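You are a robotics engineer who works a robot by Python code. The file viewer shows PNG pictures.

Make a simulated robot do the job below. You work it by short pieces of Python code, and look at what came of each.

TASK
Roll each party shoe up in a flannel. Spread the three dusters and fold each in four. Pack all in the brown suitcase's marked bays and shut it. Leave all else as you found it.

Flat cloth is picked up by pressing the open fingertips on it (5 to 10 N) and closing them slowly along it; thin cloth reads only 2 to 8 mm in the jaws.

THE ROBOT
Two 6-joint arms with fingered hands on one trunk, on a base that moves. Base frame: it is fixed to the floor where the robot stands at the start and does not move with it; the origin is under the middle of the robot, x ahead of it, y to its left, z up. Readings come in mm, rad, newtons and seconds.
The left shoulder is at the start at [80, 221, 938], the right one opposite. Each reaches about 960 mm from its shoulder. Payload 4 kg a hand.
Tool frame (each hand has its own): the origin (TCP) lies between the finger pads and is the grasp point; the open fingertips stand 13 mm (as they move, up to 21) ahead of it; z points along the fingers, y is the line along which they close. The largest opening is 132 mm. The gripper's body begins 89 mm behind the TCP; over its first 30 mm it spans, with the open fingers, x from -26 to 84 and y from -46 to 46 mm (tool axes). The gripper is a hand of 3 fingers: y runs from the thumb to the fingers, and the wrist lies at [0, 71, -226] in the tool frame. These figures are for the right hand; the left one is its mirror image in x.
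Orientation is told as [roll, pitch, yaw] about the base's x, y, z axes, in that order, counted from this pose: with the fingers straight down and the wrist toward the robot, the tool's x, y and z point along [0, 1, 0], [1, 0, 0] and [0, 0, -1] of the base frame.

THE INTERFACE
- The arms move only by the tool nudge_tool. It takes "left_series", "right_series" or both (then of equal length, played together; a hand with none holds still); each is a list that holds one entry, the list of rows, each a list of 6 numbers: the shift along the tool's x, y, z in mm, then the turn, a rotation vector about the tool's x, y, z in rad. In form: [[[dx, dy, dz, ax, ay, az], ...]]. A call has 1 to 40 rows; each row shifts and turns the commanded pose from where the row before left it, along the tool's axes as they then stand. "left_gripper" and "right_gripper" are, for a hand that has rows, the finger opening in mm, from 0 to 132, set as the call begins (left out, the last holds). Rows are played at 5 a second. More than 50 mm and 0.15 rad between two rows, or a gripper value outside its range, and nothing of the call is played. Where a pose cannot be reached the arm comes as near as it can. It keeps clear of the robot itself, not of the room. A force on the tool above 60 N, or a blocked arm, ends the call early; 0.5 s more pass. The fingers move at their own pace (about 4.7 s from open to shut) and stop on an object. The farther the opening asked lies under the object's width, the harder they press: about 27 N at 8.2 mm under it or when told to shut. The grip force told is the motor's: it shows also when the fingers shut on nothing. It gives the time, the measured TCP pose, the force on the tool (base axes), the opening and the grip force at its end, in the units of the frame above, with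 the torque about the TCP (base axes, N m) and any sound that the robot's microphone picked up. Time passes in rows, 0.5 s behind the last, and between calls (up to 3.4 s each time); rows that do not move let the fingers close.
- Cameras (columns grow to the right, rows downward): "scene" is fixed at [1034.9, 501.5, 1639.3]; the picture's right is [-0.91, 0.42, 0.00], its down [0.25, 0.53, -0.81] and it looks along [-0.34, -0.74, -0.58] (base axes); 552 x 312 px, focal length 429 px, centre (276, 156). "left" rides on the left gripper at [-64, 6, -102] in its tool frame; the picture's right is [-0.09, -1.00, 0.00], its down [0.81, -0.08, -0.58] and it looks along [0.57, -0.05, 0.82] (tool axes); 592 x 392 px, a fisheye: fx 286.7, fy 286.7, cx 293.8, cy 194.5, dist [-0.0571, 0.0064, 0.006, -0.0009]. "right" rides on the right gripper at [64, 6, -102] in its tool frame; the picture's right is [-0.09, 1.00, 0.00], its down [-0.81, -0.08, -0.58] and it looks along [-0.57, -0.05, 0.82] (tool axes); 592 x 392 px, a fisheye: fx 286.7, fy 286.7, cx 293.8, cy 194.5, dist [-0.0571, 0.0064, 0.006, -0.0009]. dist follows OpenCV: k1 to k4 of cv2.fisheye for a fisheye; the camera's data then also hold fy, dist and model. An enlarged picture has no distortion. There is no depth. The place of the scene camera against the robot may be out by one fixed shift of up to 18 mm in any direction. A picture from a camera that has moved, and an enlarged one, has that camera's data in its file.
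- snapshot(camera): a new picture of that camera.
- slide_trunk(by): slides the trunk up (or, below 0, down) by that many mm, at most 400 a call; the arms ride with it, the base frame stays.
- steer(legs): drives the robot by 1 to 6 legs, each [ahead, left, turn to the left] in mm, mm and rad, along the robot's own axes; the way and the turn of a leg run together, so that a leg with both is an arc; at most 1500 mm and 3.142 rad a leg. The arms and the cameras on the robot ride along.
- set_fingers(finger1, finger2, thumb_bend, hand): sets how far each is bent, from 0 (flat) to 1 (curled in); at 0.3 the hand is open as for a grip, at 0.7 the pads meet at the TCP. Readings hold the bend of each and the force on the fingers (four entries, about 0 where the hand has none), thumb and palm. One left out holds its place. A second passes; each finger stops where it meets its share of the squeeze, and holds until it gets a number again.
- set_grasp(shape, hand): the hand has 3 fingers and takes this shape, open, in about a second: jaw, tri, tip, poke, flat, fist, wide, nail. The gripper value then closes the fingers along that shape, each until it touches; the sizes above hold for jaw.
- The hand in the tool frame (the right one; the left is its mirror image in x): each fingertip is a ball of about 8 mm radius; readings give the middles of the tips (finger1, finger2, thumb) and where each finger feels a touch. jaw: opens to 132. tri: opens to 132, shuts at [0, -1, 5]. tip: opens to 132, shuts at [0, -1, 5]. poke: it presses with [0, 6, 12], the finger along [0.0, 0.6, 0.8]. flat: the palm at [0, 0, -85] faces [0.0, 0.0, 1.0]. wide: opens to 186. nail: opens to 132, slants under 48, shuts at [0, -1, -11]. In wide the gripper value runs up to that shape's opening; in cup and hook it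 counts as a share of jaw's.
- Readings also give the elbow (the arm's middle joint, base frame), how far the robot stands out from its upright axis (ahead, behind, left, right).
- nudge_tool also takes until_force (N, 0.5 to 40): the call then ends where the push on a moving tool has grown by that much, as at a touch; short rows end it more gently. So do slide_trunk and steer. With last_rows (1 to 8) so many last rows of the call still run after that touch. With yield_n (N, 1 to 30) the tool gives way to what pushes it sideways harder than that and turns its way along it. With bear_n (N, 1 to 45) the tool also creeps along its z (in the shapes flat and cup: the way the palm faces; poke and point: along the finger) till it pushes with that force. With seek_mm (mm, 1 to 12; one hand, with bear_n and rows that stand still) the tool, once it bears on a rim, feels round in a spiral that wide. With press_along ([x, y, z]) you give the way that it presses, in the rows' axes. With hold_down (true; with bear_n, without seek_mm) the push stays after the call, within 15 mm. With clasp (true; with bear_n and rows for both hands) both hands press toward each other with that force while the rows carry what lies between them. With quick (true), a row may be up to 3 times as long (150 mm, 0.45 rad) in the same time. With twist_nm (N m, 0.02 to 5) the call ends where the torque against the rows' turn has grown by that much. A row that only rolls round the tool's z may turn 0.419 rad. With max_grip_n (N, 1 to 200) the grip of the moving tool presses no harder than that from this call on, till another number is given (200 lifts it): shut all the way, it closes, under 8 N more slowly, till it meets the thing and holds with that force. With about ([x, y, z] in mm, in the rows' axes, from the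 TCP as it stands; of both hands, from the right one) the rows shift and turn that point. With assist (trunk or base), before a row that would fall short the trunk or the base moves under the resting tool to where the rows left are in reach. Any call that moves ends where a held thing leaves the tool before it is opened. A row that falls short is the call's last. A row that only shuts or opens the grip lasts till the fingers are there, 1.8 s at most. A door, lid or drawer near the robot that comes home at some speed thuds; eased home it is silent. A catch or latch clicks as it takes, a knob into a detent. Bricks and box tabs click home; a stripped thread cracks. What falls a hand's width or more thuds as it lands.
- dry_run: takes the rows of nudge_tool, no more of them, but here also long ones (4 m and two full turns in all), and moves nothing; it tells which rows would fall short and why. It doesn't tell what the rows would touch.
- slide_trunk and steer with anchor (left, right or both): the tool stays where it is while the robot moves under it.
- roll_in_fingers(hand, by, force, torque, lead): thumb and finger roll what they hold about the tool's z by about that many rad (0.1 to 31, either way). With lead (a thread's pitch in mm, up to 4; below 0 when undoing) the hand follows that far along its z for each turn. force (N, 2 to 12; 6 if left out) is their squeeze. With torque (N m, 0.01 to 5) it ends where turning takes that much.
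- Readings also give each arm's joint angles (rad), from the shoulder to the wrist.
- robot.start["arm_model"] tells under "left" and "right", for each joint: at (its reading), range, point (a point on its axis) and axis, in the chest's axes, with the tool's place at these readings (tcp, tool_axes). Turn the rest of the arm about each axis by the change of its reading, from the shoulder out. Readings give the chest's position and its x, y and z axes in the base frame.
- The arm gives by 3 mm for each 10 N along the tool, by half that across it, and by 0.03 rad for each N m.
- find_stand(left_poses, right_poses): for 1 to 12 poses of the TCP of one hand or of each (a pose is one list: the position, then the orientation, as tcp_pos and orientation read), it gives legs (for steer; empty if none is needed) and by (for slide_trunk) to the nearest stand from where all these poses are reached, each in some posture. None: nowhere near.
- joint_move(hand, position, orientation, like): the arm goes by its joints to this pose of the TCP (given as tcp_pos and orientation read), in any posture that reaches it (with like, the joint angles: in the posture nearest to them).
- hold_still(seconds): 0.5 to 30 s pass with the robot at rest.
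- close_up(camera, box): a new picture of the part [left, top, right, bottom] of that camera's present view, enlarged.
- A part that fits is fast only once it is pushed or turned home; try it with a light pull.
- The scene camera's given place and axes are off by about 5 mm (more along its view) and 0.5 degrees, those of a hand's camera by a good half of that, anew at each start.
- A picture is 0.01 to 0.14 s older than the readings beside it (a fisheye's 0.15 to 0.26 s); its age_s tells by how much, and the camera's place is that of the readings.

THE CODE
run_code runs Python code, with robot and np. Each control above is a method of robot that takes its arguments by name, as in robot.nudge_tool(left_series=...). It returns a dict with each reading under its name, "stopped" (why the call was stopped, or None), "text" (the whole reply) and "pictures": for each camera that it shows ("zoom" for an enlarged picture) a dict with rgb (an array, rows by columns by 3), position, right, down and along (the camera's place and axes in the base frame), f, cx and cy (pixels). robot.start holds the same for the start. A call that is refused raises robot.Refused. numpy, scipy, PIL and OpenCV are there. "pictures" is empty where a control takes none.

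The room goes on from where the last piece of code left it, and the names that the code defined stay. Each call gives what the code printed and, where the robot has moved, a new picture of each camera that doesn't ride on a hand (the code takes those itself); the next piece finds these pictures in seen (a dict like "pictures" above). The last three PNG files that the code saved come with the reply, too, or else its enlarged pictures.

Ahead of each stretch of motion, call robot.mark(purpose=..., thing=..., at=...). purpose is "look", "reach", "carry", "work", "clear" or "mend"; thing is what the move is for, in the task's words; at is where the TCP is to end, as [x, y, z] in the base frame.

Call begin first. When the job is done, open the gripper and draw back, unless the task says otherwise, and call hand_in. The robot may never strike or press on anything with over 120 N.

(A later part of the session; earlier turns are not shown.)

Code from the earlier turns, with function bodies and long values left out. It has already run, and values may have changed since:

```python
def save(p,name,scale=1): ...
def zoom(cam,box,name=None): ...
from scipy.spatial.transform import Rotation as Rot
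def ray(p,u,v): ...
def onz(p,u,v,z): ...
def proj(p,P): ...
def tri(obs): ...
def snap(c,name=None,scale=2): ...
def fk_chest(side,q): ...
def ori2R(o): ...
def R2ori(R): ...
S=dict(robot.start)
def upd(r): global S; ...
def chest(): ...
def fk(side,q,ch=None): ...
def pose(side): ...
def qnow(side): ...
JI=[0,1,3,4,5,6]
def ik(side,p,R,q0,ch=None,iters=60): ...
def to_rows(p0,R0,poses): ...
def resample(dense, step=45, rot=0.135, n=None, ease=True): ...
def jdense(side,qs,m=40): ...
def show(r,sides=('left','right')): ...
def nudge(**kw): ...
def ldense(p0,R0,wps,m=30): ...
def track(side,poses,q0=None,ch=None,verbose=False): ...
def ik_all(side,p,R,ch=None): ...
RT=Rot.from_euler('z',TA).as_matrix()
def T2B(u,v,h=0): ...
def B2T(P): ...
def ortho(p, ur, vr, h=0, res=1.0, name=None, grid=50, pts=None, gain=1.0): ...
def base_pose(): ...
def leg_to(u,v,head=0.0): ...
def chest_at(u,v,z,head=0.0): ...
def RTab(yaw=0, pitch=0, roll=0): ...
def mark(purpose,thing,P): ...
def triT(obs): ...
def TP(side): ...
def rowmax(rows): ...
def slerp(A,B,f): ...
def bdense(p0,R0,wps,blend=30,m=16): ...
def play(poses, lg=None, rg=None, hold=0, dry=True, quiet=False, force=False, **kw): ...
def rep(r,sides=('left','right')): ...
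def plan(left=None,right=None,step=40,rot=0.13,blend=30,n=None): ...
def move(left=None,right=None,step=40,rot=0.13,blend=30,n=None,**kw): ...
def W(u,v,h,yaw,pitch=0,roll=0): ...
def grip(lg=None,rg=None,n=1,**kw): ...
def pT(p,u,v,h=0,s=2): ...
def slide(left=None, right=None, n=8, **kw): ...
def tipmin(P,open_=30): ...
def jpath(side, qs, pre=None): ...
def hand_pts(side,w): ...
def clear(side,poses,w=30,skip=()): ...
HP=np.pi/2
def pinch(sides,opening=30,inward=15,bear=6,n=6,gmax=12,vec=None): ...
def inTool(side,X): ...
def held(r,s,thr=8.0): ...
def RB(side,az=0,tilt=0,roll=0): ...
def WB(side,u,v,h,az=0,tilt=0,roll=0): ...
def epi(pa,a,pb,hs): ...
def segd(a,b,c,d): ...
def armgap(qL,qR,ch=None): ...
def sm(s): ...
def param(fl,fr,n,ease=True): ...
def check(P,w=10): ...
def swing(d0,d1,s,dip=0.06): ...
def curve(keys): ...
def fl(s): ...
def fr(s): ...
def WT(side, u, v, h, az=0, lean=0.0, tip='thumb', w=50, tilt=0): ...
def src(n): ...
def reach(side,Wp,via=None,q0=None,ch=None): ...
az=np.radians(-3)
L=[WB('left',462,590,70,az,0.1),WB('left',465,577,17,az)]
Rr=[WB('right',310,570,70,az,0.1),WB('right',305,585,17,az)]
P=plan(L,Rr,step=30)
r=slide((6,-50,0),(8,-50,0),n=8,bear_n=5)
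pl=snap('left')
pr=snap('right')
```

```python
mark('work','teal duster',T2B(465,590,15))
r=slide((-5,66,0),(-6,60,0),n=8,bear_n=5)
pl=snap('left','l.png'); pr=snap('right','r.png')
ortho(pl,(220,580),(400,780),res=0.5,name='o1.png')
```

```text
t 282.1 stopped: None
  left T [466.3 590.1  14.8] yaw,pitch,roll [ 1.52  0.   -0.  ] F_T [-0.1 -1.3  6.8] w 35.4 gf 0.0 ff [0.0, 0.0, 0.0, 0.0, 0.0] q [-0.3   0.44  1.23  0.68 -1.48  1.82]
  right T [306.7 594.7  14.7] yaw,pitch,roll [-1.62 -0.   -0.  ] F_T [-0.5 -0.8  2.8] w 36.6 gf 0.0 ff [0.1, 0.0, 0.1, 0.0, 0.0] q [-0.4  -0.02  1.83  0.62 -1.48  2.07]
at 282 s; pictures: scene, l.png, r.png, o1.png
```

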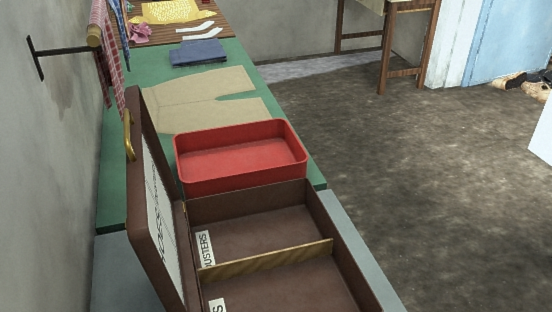

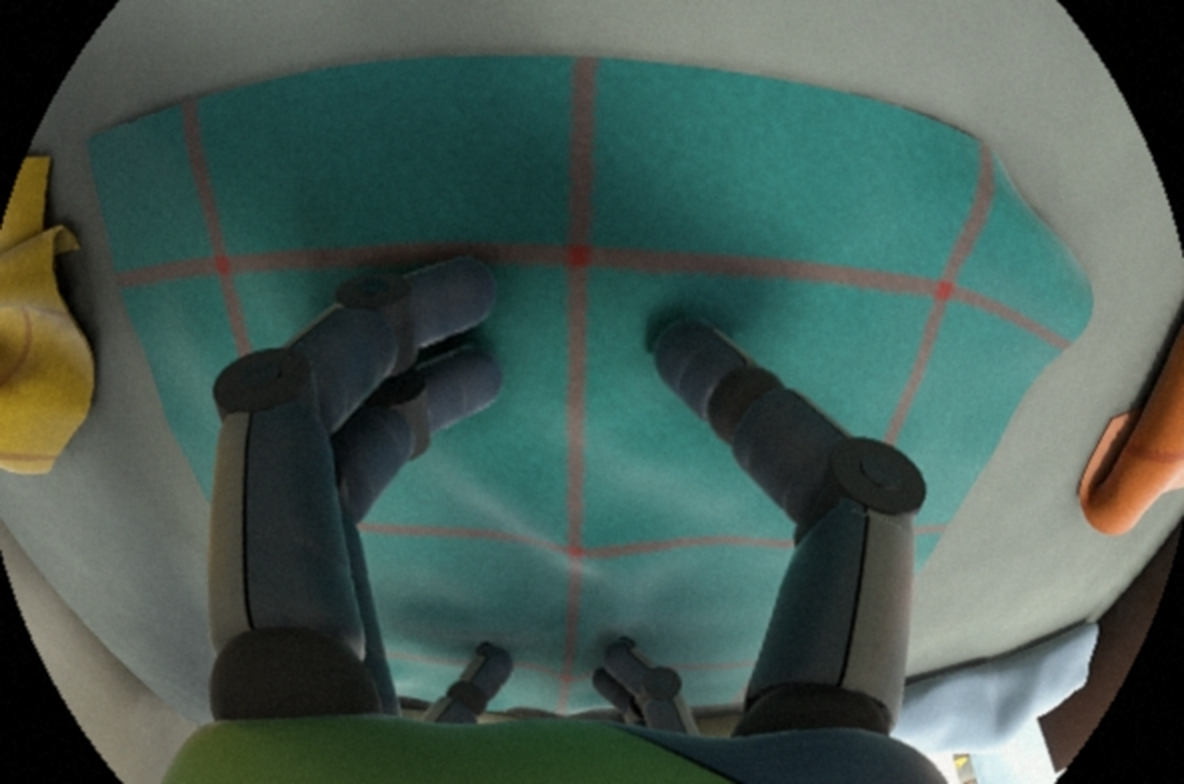

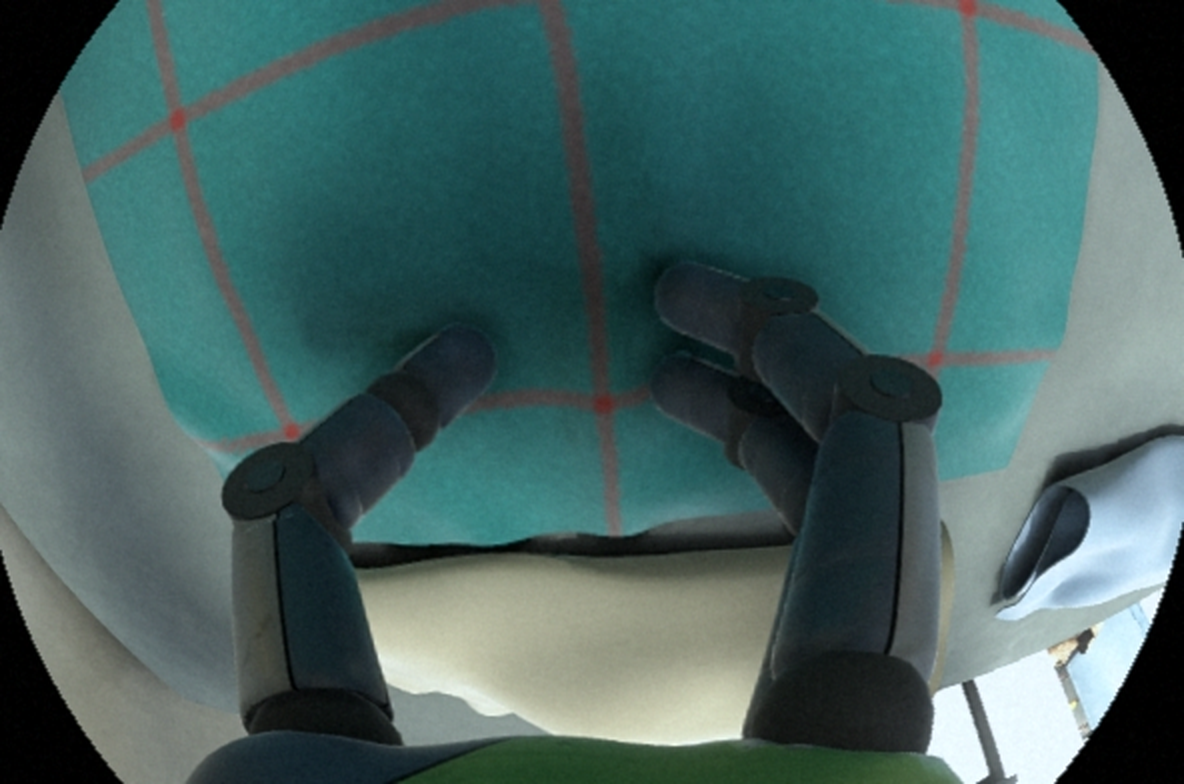

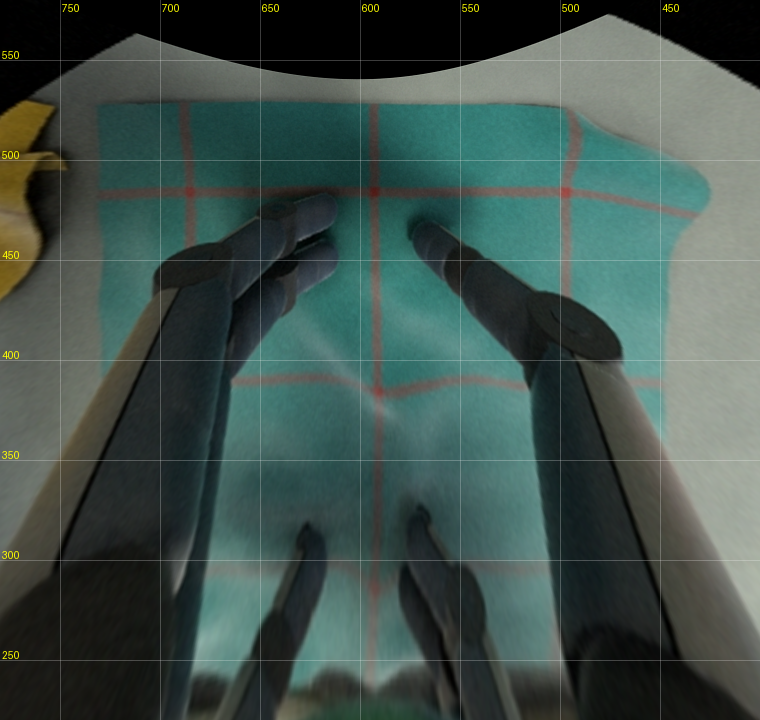

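```python
mark('work','teal duster',T2B(466,590,15))
r=pinch(['left','right'],opening=36,inward=0,bear=7,gmax=12)
print(held(r,'left'),held(r,'right'))
pl=snap('left','l.png'); pr=snap('right','r.png')
```

```text
t 287.7 stopped: None
  left T [465.9 590.3  14.9] yaw,pitch,roll [ 1.52  0.   -0.01] F_T [-0.6 -0.7  7.3] w 0.0 gf 11.6 ff [0.0, 0.0, 0.1, 0.0, 5.1] q [-0.3   0.43  1.23  0.68 -1.48  1.82]
  right T [306.8 595.5  13.4] yaw,pitch,roll [-1.62 -0.01  0.  ] F_T [ 0.9 -1.2  6.7] w 2.9 gf 11.4 ff [0.1, 0.0, 0.1, 0.0, 0.1] q [-0.4  -0.02  1.83  0.62 -1.48  2.06]
  > left_mean force: [-0.19, -0.95, 6.79]
  > left_touch: [-, -, [0.2, -7.3, 14.9]]
  > right_mean force: [0.41, -0.76, 6.57]
  left [[-11.2, 5.2, 4.9], [12.8, 5.3, 3.9], [-0.1, -6.8, 5.4]]
  right [[12.2, 5.0, 3.9], [-11.9, 2.4, 3.7], [-0.6, -10.6, 3.5]]
True True
at 288 s; pictures: scene, l.png, r.png
```

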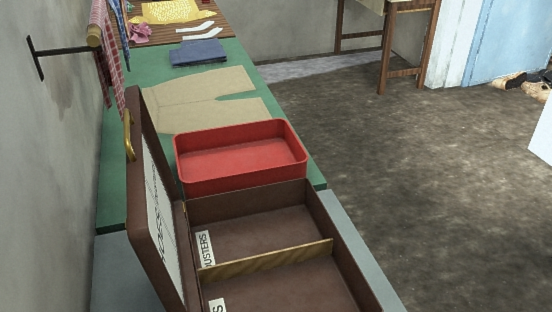

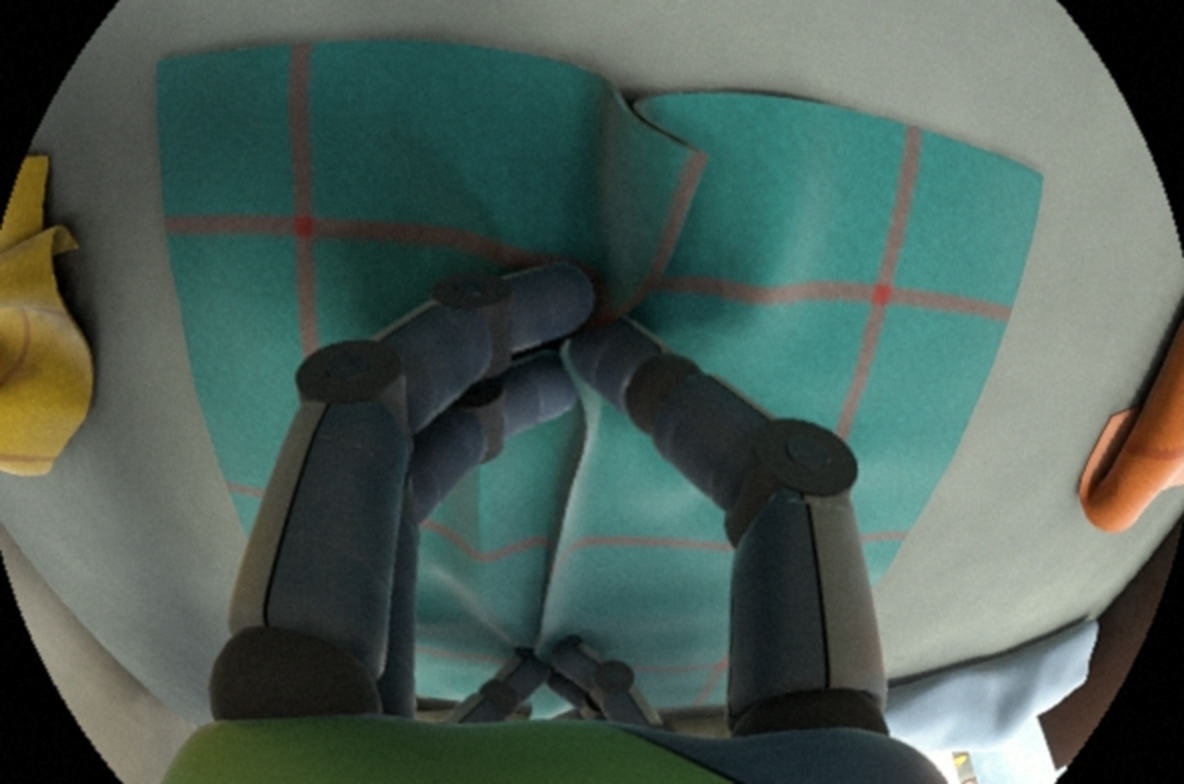

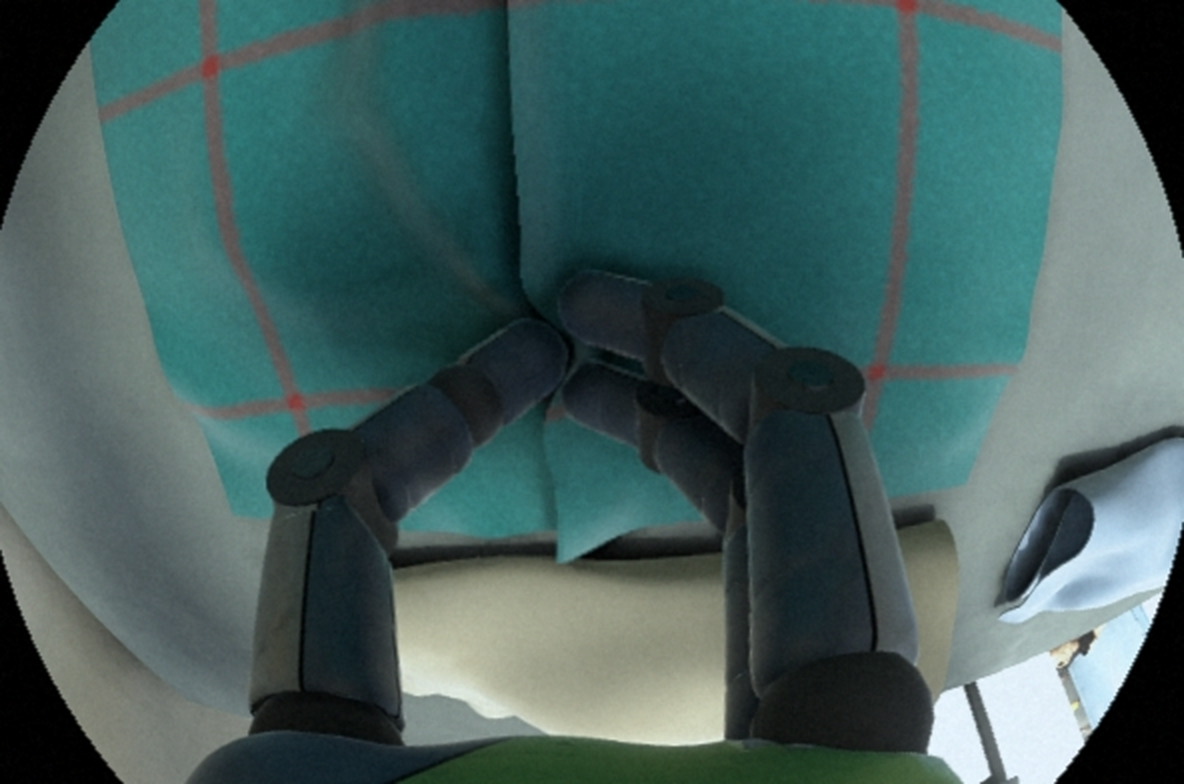

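```python
def RL(side,az,lean=0.,tilt=0.):
    ax=RT@np.array([np.cos(az),np.sin(az),0.])
    return Rot.from_rotvec(-lean*ax).as_matrix()@RB(side,az,tilt)
def pair(c,beta,half,lean,azl=0,azr=0,far='left'):
    e=np.array([np.cos(beta),np.sin(beta),0.]); sg=1 if far=='left' else -1
    return {'left':(T2B(*(np.array(c)+sg*half*e)),RL('left',beta+azl,lean)),'right':(T2B(*(np.array(c)-sg*half*e)),RL('right',beta+azr,lean))}
def keyplay(keys,n,fun,ease=True):
    cv=curve(keys); ss=np.linspace(0,1,n+1)[1:]
    if ease: ss=0.5*ss+0.5*sm(ss)
    L=[fun(cv(s)) for s in ss]
    return {s:[x[s] for x in L] for s in L[0]}
a,b=TP('left'),TP('right'); c0=(a+b)/2; half=np.linalg.norm((a-b)[:2])/2; b0=np.arctan2(*(a-b)[[1,0]]); print(c0,half,b0)
B=np.radians(45)
f1=lambda k: pair(k[:3],k[3],half+k[5],k[4])
up=[[c0[0],c0[1],c0[2],-0.04,0,0],[c0[0]+8,c0[1]-2,70,0.03,0,0.5],[c0[0]+35,c0[1]-25,140,0.3,0.05,1],[485,495,168,B,0.25,1]]
P1=keyplay(up,14,f1); check(P1,2)
d=np.array([np.cos(B+HP),np.sin(B+HP)])
def laykeys(cend,d,B,hs,hend=22,trav=180,lean0=0.25,lean1=0.55,ex=1):
    c=lambda t: list(np.array(cend)-d*(trav-t))
    return [c(0)+[hs,B,lean0,ex],c(0.25*trav)+[hs-32,B,lean0+0.1,ex],c(0.6*trav)+[hend+0.42*(hs-hend),B,lean1-0.08,ex],c(0.88*trav)+[hend+12,B,lean1,ex],c(trav)+[hend,B,lean1,ex]]
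P2=keyplay(laykeys((358,622),d,B,168),14,f1)
PP={s:P1[s]+P2[s] for s in P1}; check(PP,2)
for s in PP:
    H=hand_pts(s,36); p,R=PP[s][-1]; X=B2T(p+H[:,:3]@R.T); print(s,(X[:,2]-H[:,3]).min())
```

```text
[386.35 592.9   14.15] 79.59247765963815 -0.032672216094007764
left ik 0.1 end q [-0.35  0.48  1.54  0.39 -1.15  2.71] {} rowmax [21.943  0.095]
right ik 165.9 end q [-0.08  0.42  1.81  0.55 -2.01  1.26] {} rowmax [25.236  0.095]
armgap 92.0
right hand would fall short: row 8, 9, 10, 11, 12, 13, 14 (row 8: joint 5 at its end (1 is at the shoulder); short by 12.0 mm and 0.052 rad; the last pose is in reach with the trunk moved by 200.0 mm; with assist the robot looks for a place from which the rows are in reach)
left ik 0.1 end q [-0.05 -0.13  1.76  1.06 -0.82  1.98] {} rowmax [21.943  0.095]
right ik 165.9 end q [-0.64  0.    1.84  0.15 -1.86  1.47] {} rowmax [25.236  0.095]
armgap 92.0
right hand would fall short: row 8, 9, 10, 11, 12, 13, 14 (row 8: joint 5 at its end (1 is at the shoulder); short by 12.0 mm and 0.052 rad; another posture of the arm reaches the last pose; with assist the robot looks for a place from which the rows are in reach)
left -3.852490562494836
right -2.999966040435311
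at 288 s; pictures: scene
```

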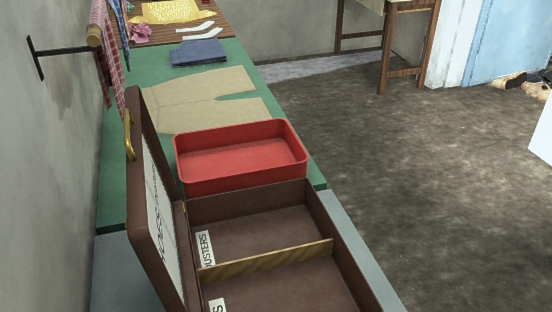

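```python
print(S['chest position'])
for Bd in (25,30,35,40,45):
  for ln in (0.3,0.5,0.7):
    B=np.radians(Bd); d=np.array([np.cos(B+HP),np.sin(B+HP)])
    cend=np.array([240+141*np.cos(B)+12,625]); cs=cend-d*180
    up=[[c0[0],c0[1],c0[2],-0.04,0,0],[c0[0]+8,c0[1]-2,70,0.0,0.1*ln,0.5],[c0[0]+35,c0[1]-25,135,0.35*B,0.55*ln,1],[cs[0],cs[1],162,B,ln,1]]
    P1=keyplay(up,14,f1); P2=keyplay(laykeys(cend,d,B,162,26,180,ln,max(ln,0.55)),14,f1)
    PP={s:P1[s]+P2[s] for s in P1}
    o=[]
    for s in PP:
        Q,e=track(s,PP[s]); o.append((s,round(e,1),np.abs(Q[:,JI[4]]).max().round(2),np.abs(Q[:,JI[5]]).max().round(2)))
    print(Bd,ln,cs.round(),o)
```

```text
[477.7, 611.3, 1350.8]
25 0.3 [456. 462.] [('left', np.float64(0.1), np.float64(1.57), np.float64(2.38)), ('right', np.float64(116.0), np.float64(2.01), np.float64(2.12))]
25 0.5 [456. 462.] [('left', np.float64(0.1), np.float64(1.56), np.float64(2.25)), ('right', np.float64(100.4), np.float64(2.01), np.float64(2.14))]
25 0.7 [456. 462.] [('left', np.float64(0.1), np.float64(1.55), np.float64(2.04)), ('right', np.float64(75.0), np.float64(2.01), np.float64(2.15))]
30 0.3 [464. 469.] [('left', np.float64(0.1), np.float64(1.57), np.float64(2.45)), ('right', np.float64(126.2), np.float64(2.01), np.float64(2.12))]
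30 0.5 [464. 469.] [('left', np.float64(0.1), np.float64(1.56), np.float64(2.32)), ('right', np.float64(105.4), np.float64(2.01), np.float64(2.13))]
30 0.7 [464. 469.] [('left', np.float64(0.1), np.float64(1.55), np.float64(2.11)), ('right', np.float64(75.0), np.float64(2.01), np.float64(2.14))]
35 0.3 [471. 478.] [('left', np.float64(0.1), np.float64(1.57), np.float64(2.53)), ('right', np.float64(136.2), np.float64(2.01), np.float64(2.12))]
35 0.5 [471. 478.] [('left', np.float64(0.1), np.float64(1.56), np.float64(2.4)), ('right', np.float64(110.2), np.float64(2.01), np.float64(2.13))]
35 0.7 [471. 478.] [('left', np.float64(0.1), np.float64(1.55), np.float64(2.18)), ('right', np.float64(76.0), np.float64(2.01), np.float64(2.14))]
40 0.3 [476. 487.] [('left', np.float64(0.1), np.float64(1.57), np.float64(2.61)), ('right', np.float64(145.8), np.float64(2.01), np.float64(2.12))]
40 0.5 [476. 487.] [('left', np.float64(0.1), np.float64(1.56), np.float64(2.48)), ('right', np.float64(114.8), np.float64(2.01), np.float64(2.13))]
40 0.7 [476. 487.] [('left', np.float64(0.1), np.float64(1.55), np.float64(2.26)), ('right', np.float64(77.9), np.float64(2.01), np.float64(2.14))]
45 0.3 [479. 498.] [('left', np.float64(0.1), np.float64(1.57), np.float64(2.69)), ('right', np.float64(155.2), np.float64(2.01), np.float64(2.12))]
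45 0.5 [479. 498.] [('left', np.float64(0.1), np.float64(1.56), np.float64(2.57)), ('right', np.float64(119.4), np.float64(2.01), np.float64(2.12))]
45 0.7 [479. 498.] [('left', np.float64(0.1), np.float64(1.55), np.float64(2.36)), ('right', np.float64(80.1), np.float64(2.01), np.float64(2.14))]
at 288 s; pictures: none, as the robot has not moved
```

```python
def chz(dz,du=0,dv=0):
    c,A=chest(); return (c+np.array([0,0,dz])+RT@np.array([du,dv,0.]),A)
def score(PP,ch=None,q0=None):
    o={}
    for s in PP:
        Q,e=track(s,PP[s],None if q0 is None else q0[s],ch); o[s]=(round(float(e),1),'q5',float(np.abs(Q[:,JI[4]]).max().round(2)),'q6',float(np.abs(Q[:,JI[5]]).max().round(2)),'elb',float(Q[:,JI[2]].min().round(2)))
    return o
for dz in (100,148):
 for Bd in (25,35,45):
  for ln in (0.3,0.55):
    B=np.radians(Bd); d=np.array([np.cos(B+HP),np.sin(B+HP)])
    cend=np.array([240+141*np.cos(B)+12,625]); cs=cend-d*180
    up=[[c0[0],c0[1],c0[2]+dz,-0.04,0,0],[c0[0]+35,c0[1]-35,158,0.35*B,0.55*ln,1],[cs[0],cs[1],160,B,ln,1]]
    P1=keyplay(up,10,f1); P2=keyplay(laykeys(cend,d,B,160,26,180,ln,max(ln,0.55)),14,f1)
    PP={s:P1[s]+P2[s] for s in P1}
    print(dz,Bd,ln,cs.round(),score(PP,chz(dz)))
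for dz in (100,148):
  for al in (-65,-55,-45):
    PP={'right':resample(bdense(*pose('right'),[WB('right',420,560,15,np.radians(al)),WB('right',420,560,165,np.radians(al)),WB('right',330,160,165,0)],30),40,0.13)}
    print(dz,al,score(PP,chz(dz)))
```

```text
100 25 0.3 [456. 462.] {'left': (0.0, 'q5', 1.46, 'q6', 2.17, 'elb', 1.13), 'right': (11.8, 'q5', 2.01, 'q6', 2.05, 'elb', 1.43)}
100 25 0.55 [456. 462.] {'left': (0.0, 'q5', 1.46, 'q6', 1.9, 'elb', 1.13), 'right': (0.1, 'q5', 1.96, 'q6', 2.06, 'elb', 1.43)}
100 35 0.3 [471. 478.] {'left': (0.0, 'q5', 1.46, 'q6', 2.34, 'elb', 1.23), 'right': (30.2, 'q5', 2.01, 'q6', 2.04, 'elb', 1.5)}
100 35 0.55 [471. 478.] {'left': (0.0, 'q5', 1.46, 'q6', 2.05, 'elb', 1.23), 'right': (0.1, 'q5', 1.98, 'q6', 2.05, 'elb', 1.5)}
100 45 0.3 [479. 498.] {'left': (0.0, 'q5', 1.46, 'q6', 2.54, 'elb', 1.24), 'right': (46.0, 'q5', 2.01, 'q6', 2.04, 'elb', 1.57)}
100 45 0.55 [479. 498.] {'left': (0.0, 'q5', 1.46, 'q6', 2.25, 'elb', 1.24), 'right': (0.1, 'q5', 1.99, 'q6', 2.05, 'elb', 1.57)}
148 25 0.3 [456. 462.] {'left': (0.0, 'q5', 1.43, 'q6', 2.04, 'elb', 0.86), 'right': (0.0, 'q5', 1.91, 'q6', 2.02, 'elb', 1.25)}
148 25 0.55 [456. 462.] {'left': (0.0, 'q5', 1.43, 'q6', 1.82, 'elb', 0.86), 'right': (0.0, 'q5', 1.82, 'q6', 2.04, 'elb', 1.25)}
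148 35 0.3 [471. 478.] {'left': (0.0, 'q5', 1.43, 'q6', 2.22, 'elb', 1.07), 'right': (0.1, 'q5', 1.96, 'q6', 2.01, 'elb', 1.33)}
148 35 0.55 [471. 478.] {'left': (0.0, 'q5', 1.42, 'q6', 1.85, 'elb', 1.07), 'right': (0.1, 'q5', 1.84, 'q6', 2.03, 'elb', 1.33)}
148 45 0.3 [479. 498.] {'left': (0.0, 'q5', 1.43, 'q6', 2.44, 'elb', 1.18), 'right': (0.1, 'q5', 2.0, 'q6', 2.01, 'elb', 1.4)}
148 45 0.55 [479. 498.] {'left': (0.0, 'q5', 1.42, 'q6', 2.05, 'elb', 1.19), 'right': (0.1, 'q5', 1.86, 'q6', 2.02, 'elb', 1.4)}
100 -65 {'right': (88.6, 'q5', 2.01, 'q6', 3.0, 'elb', 1.4)}
100 -55 {'right': (88.6, 'q5', 2.01, 'q6', 2.84, 'elb', 1.39)}
100 -45 {'right': (88.6, 'q5', 2.01, 'q6', 2.65, 'elb', 1.38)}
148 -65 {'right': (45.8, 'q5', 2.01, 'q6', 3.0, 'elb', 1.21)}
148 -55 {'right': (45.8, 'q5', 2.01, 'q6', 2.81, 'elb', 1.2)}
148 -45 {'right': (45.8, 'q5', 2.01, 'q6', 2.61, 'elb', 1.19)}
at 288 s; pictures: none, as the robot has not moved
```

```python
mark('work','teal duster',T2B(466,590,160))
r=upd(robot.slide_trunk(by=148)); rep(r); print(held(r,'left'),held(r,'right'))
pl=snap('left','l.png'); pr=snap('right','r.png')
```

```text
t 290.2 stopped: None
  left T [465.7 591.9 158.5] yaw,pitch,roll [ 1.52  0.   -0.  ] F_T [-0.7  0.1 -1.2] w 0.0 gf 12.2 ff [0.0, 0.1, 0.1, 0.0, 0.0] q [-0.3   0.43  1.23  0.68 -1.48  1.82]
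  right T [307.1 594.7 157.7] yaw,pitch,roll [-1.62 -0.    0.  ] F_T [ 1.8 -0.1 -0.3] w 1.7 gf 12.0 ff [0.0, 0.1, 0.1, 0.1, 0.0] q [-0.4  -0.02  1.82  0.62 -1.47  2.06]
True True
at 291 s; pictures: scene, l.png, r.png
```

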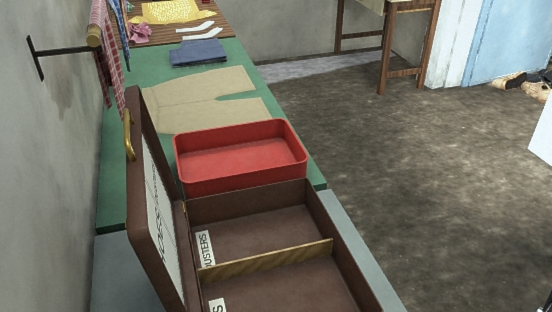

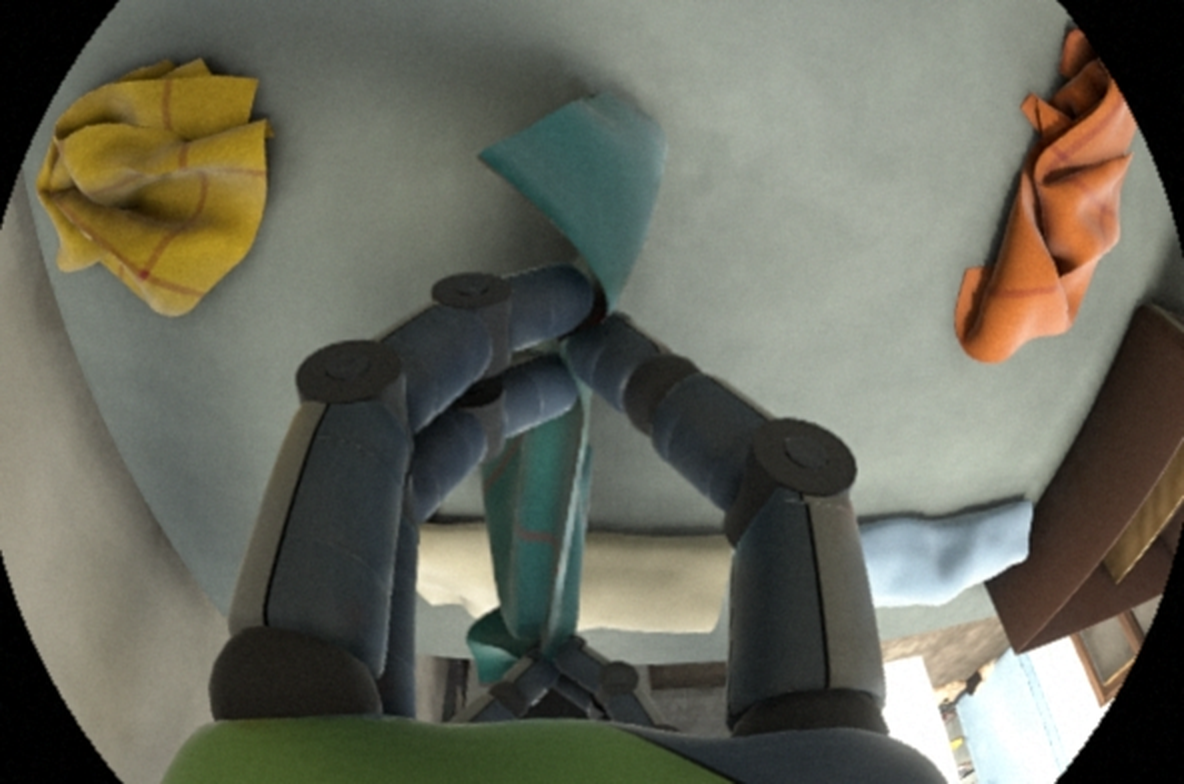

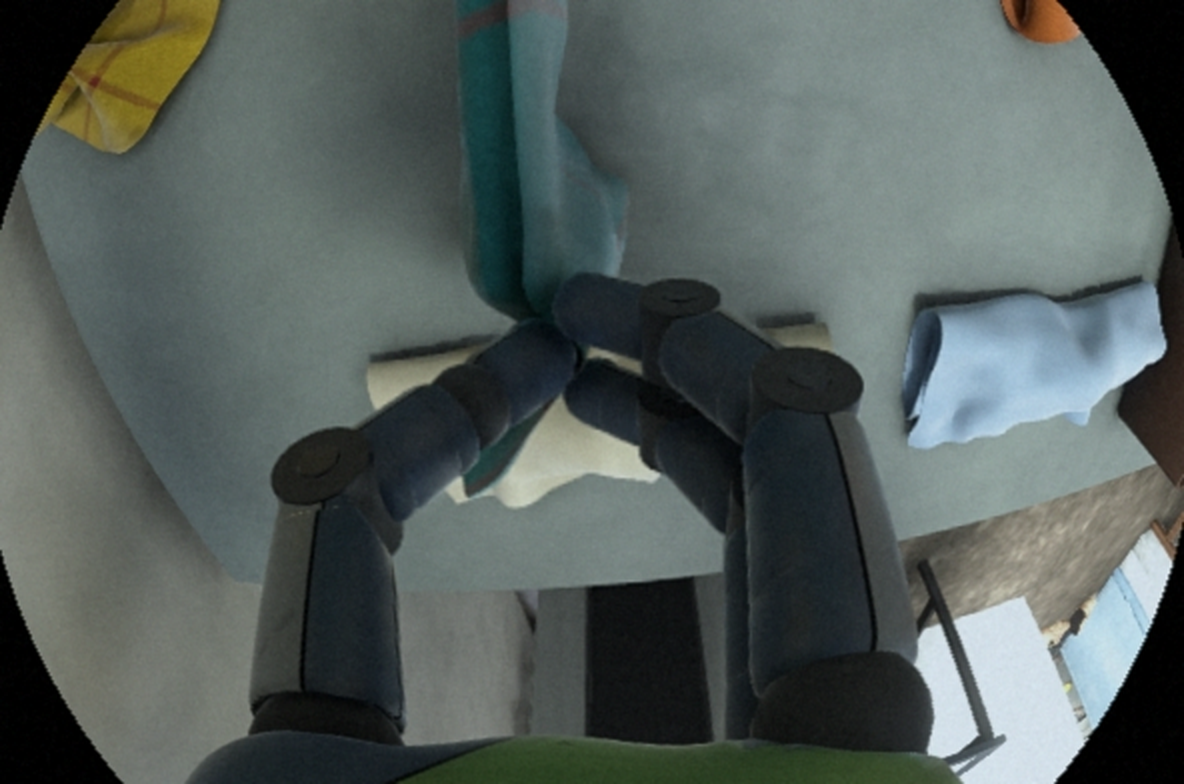

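```python
a,b=TP('left'),TP('right'); c0=(a+b)/2; half=np.linalg.norm((a-b)[:2])/2
B=np.radians(45); d=np.array([np.cos(B+HP),np.sin(B+HP)]); ln=0.5
cend=np.array([356,628]); cs=cend-d*185
up=[[c0[0],c0[1],c0[2],-0.04,0,0],[c0[0]+45,c0[1]-45,162,0.45*B,0.55*ln,1],[cs[0],cs[1],160,B,ln,1.5]]
P1=keyplay(up,9,f1); P2=keyplay(laykeys(cend,d,B,160,25,185,ln,0.55,1.5),16,f1)
PP={s:P1[s]+P2[s] for s in P1}; check(PP,2)
mark('work','teal duster',PP['left'][-1][0])
r=play(PP)
pl=snap('left','l.png'); pr=snap('right','r.png')
```

```text
left ik 0.0 end q [-0.03 -0.03  1.22  1.51 -0.71  1.36] {} rowmax [17.879  0.135]
right ik 0.1 end q [-0.66  0.03  1.39  0.15 -1.44  1.42] {} rowmax [27.821  0.135]
armgap 159.0
every row is in reach
t 297.4 stopped: None
  left T [413.2 684.5  25.2] yaw,pitch,roll [ 2.27 -0.38 -0.41] F_T [ 0.  -2.3 -1.8] w 0.0 gf 12.1 ff [0.1, 0.0, 0.1, 0.1, 0.0] q [-0.03 -0.03  1.22  1.52 -0.71  1.35]
  right T [299.1 571.8  25.9] yaw,pitch,roll [-0.86 -0.38 -0.41] F_T [1.  0.5 0.1] w 1.5 gf 11.9 ff [0.0, 0.1, 0.1, 0.1, 0.0] q [-0.66  0.02  1.4   0.15 -1.44  1.42]
at 297 s; pictures: scene, l.png, r.png
```

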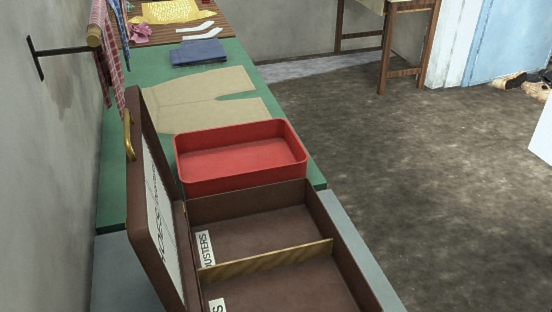

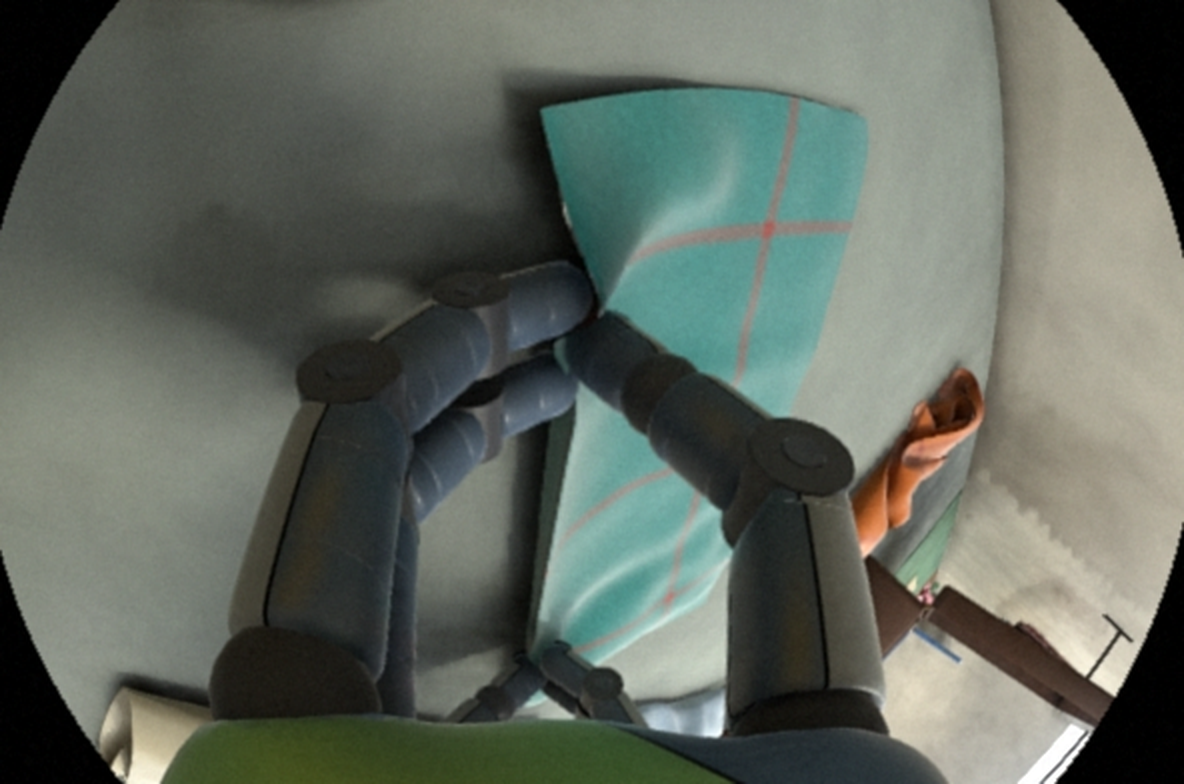

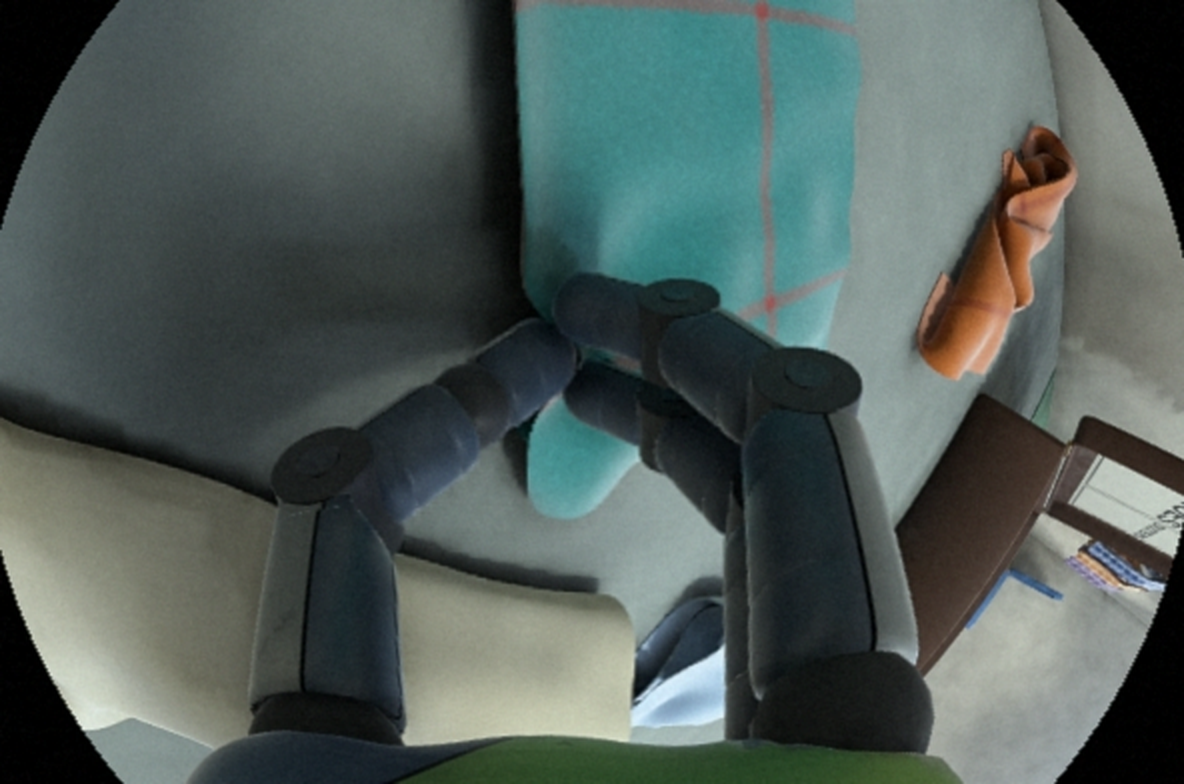

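```python
def back(side,dist):
    p,R=pose(side); return (p-R[:,2]*dist,R)
L=[back('left',55),WB('left',400,740,200,0.2,0.5)]
Rr=[back('right',55),WB('right',330,585,130,0.1,0.2),WB('right',385,560,150,np.radians(-45),0.3)]
P=plan(L,Rr,step=30)
for s in P: P[s]=[pose(s)]*3+P[s]
check(P,30)
mark('clear','teal duster',P['right'][-1][0])
r=play(P,lg=28,rg=28)
pl=snap('left','l.png'); pr=snap('right','r.png')
ortho(pr,(200,620),(380,800),res=0.6,name='o1.png')
```

```text
left ik 0.1 end q [-0.11 -0.14  1.98  0.56 -1.22  1.67] {} rowmax [15.992  0.069]
right ik 0.0 end q [-0.49 -0.02  1.76 -0.04 -1.    2.75] {} rowmax [28.322  0.124]
armgap 151.0
every row is in reach
t 303.1 stopped: None
  left T [399.9 740.  200.6] yaw,pitch,roll [ 1.8  -0.49  0.11] F_T [ 0.6 -0.9 -2.3] w 28.2 gf 0.1 ff [0.1, 0.1, 0.0, 0.0, 0.0] q [-0.11 -0.15  1.99  0.56 -1.22  1.67]
  right T [385.  558.8 149.7] yaw,pitch,roll [-2.38 -0.21 -0.21] F_T [-0.5 -0.1 -0.3] w 28.7 gf 0.1 ff [0.0, 0.0, 0.0, 0.0, 0.0] q [-0.49 -0.02  1.77 -0.03 -1.    2.74]
at 303 s; pictures: scene, l.png, r.png, o1.png
```

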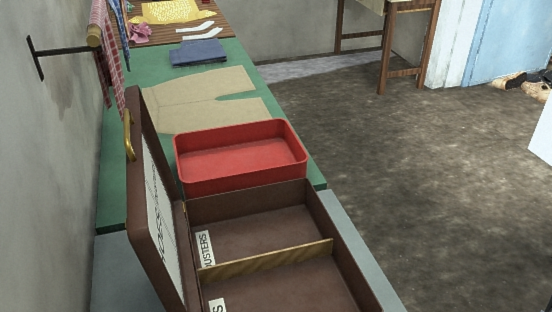

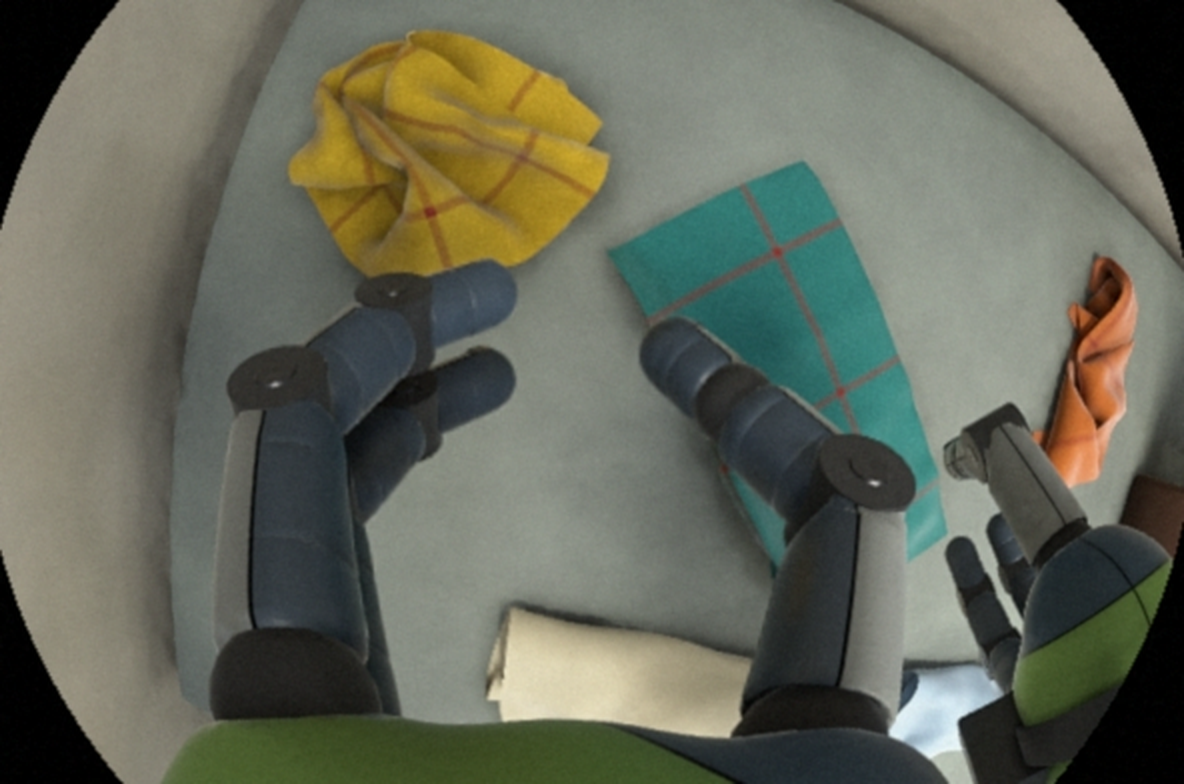

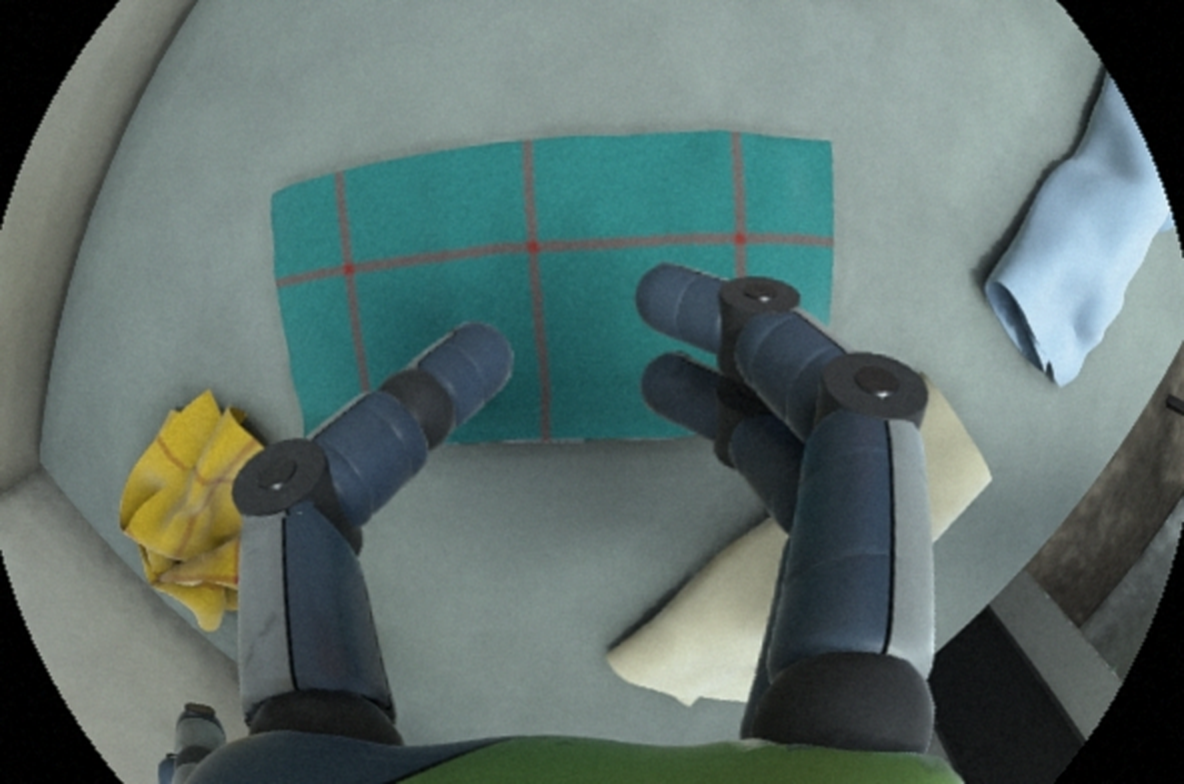

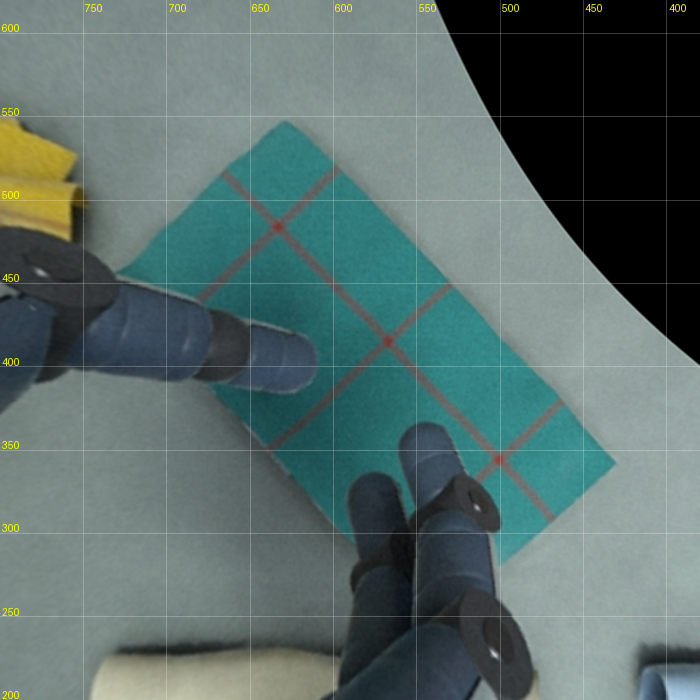

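```python
for xy in [(527,141),(532,246),(547,440),(349,269),(740,239),(272,195),(831,141)]: print(xy,pT(pr,*xy,h=4).round(1))
z1=zoom('left',[340,180,500,320],'z1.png'); z2=zoom('right',[300,120,460,260],'z2.png')
```

```text
(527, 141) [449.2 529.9   4. ]
(532, 246) [415.9 566.7   4. ]
(547, 440) [350.7 637.    4. ]
(349, 269) [482.9 631.6   4. ]
(740, 239) [345.3 501.3   4. ]
(272, 195) [545.8 627.8   4. ]
(831, 141) [343.4 431.8   4. ]
at 303 s; pictures: z1.png, z2.png
```

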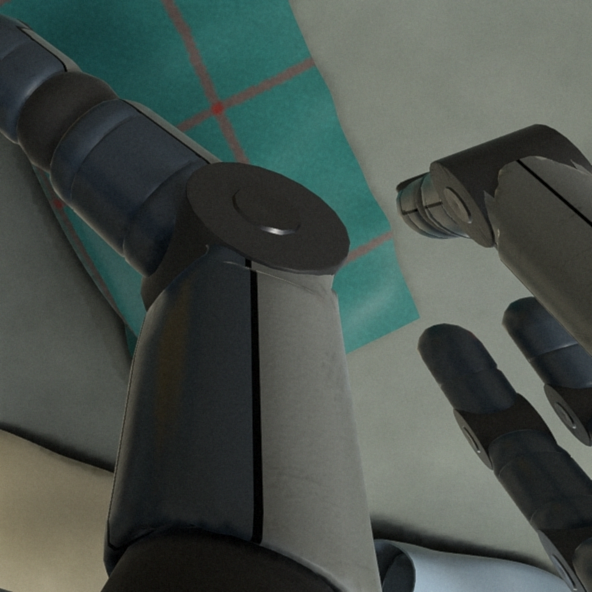

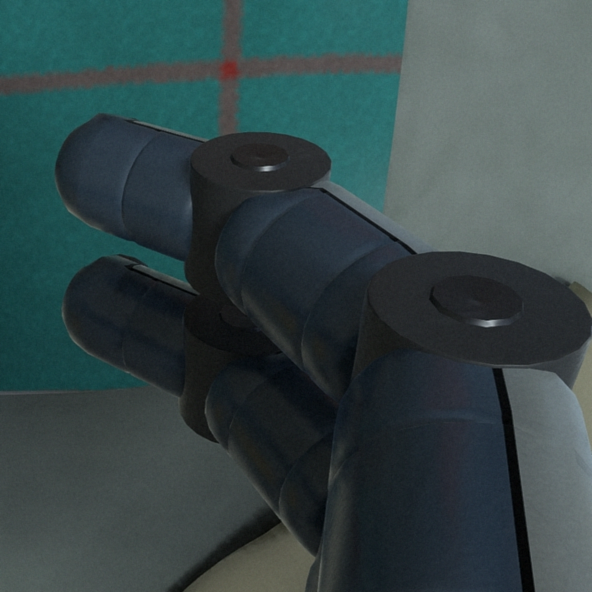

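```python
al=np.radians(-47.4)
P=plan(None,[WB('right',399,582,60,al,0.06),WB('right',400,583.4,20,al)],step=28); check(P,40)
mark('reach','teal duster',P['right'][-1][0])
r=play(P,rg=40)
pr=snap('right','r.png'); pl=snap('left','l.png')
```

```text
right ik 0.0 end q [-0.38  0.15  1.21  0.35 -0.73  2.59] {} rowmax [26.696  0.068]
every row is in reach
t 304.9 stopped: None
  right T [399.6 582.4  20. ] yaw,pitch,roll [-2.4  0.  -0. ] F_T [0.2 0.1 0.2] w 40.0 gf 0.0 ff [0.0, 0.0, 0.0, 0.0, 0.1] q [-0.38  0.14  1.22  0.34 -0.73  2.6 ]
at 305 s; pictures: scene, r.png, l.png
```

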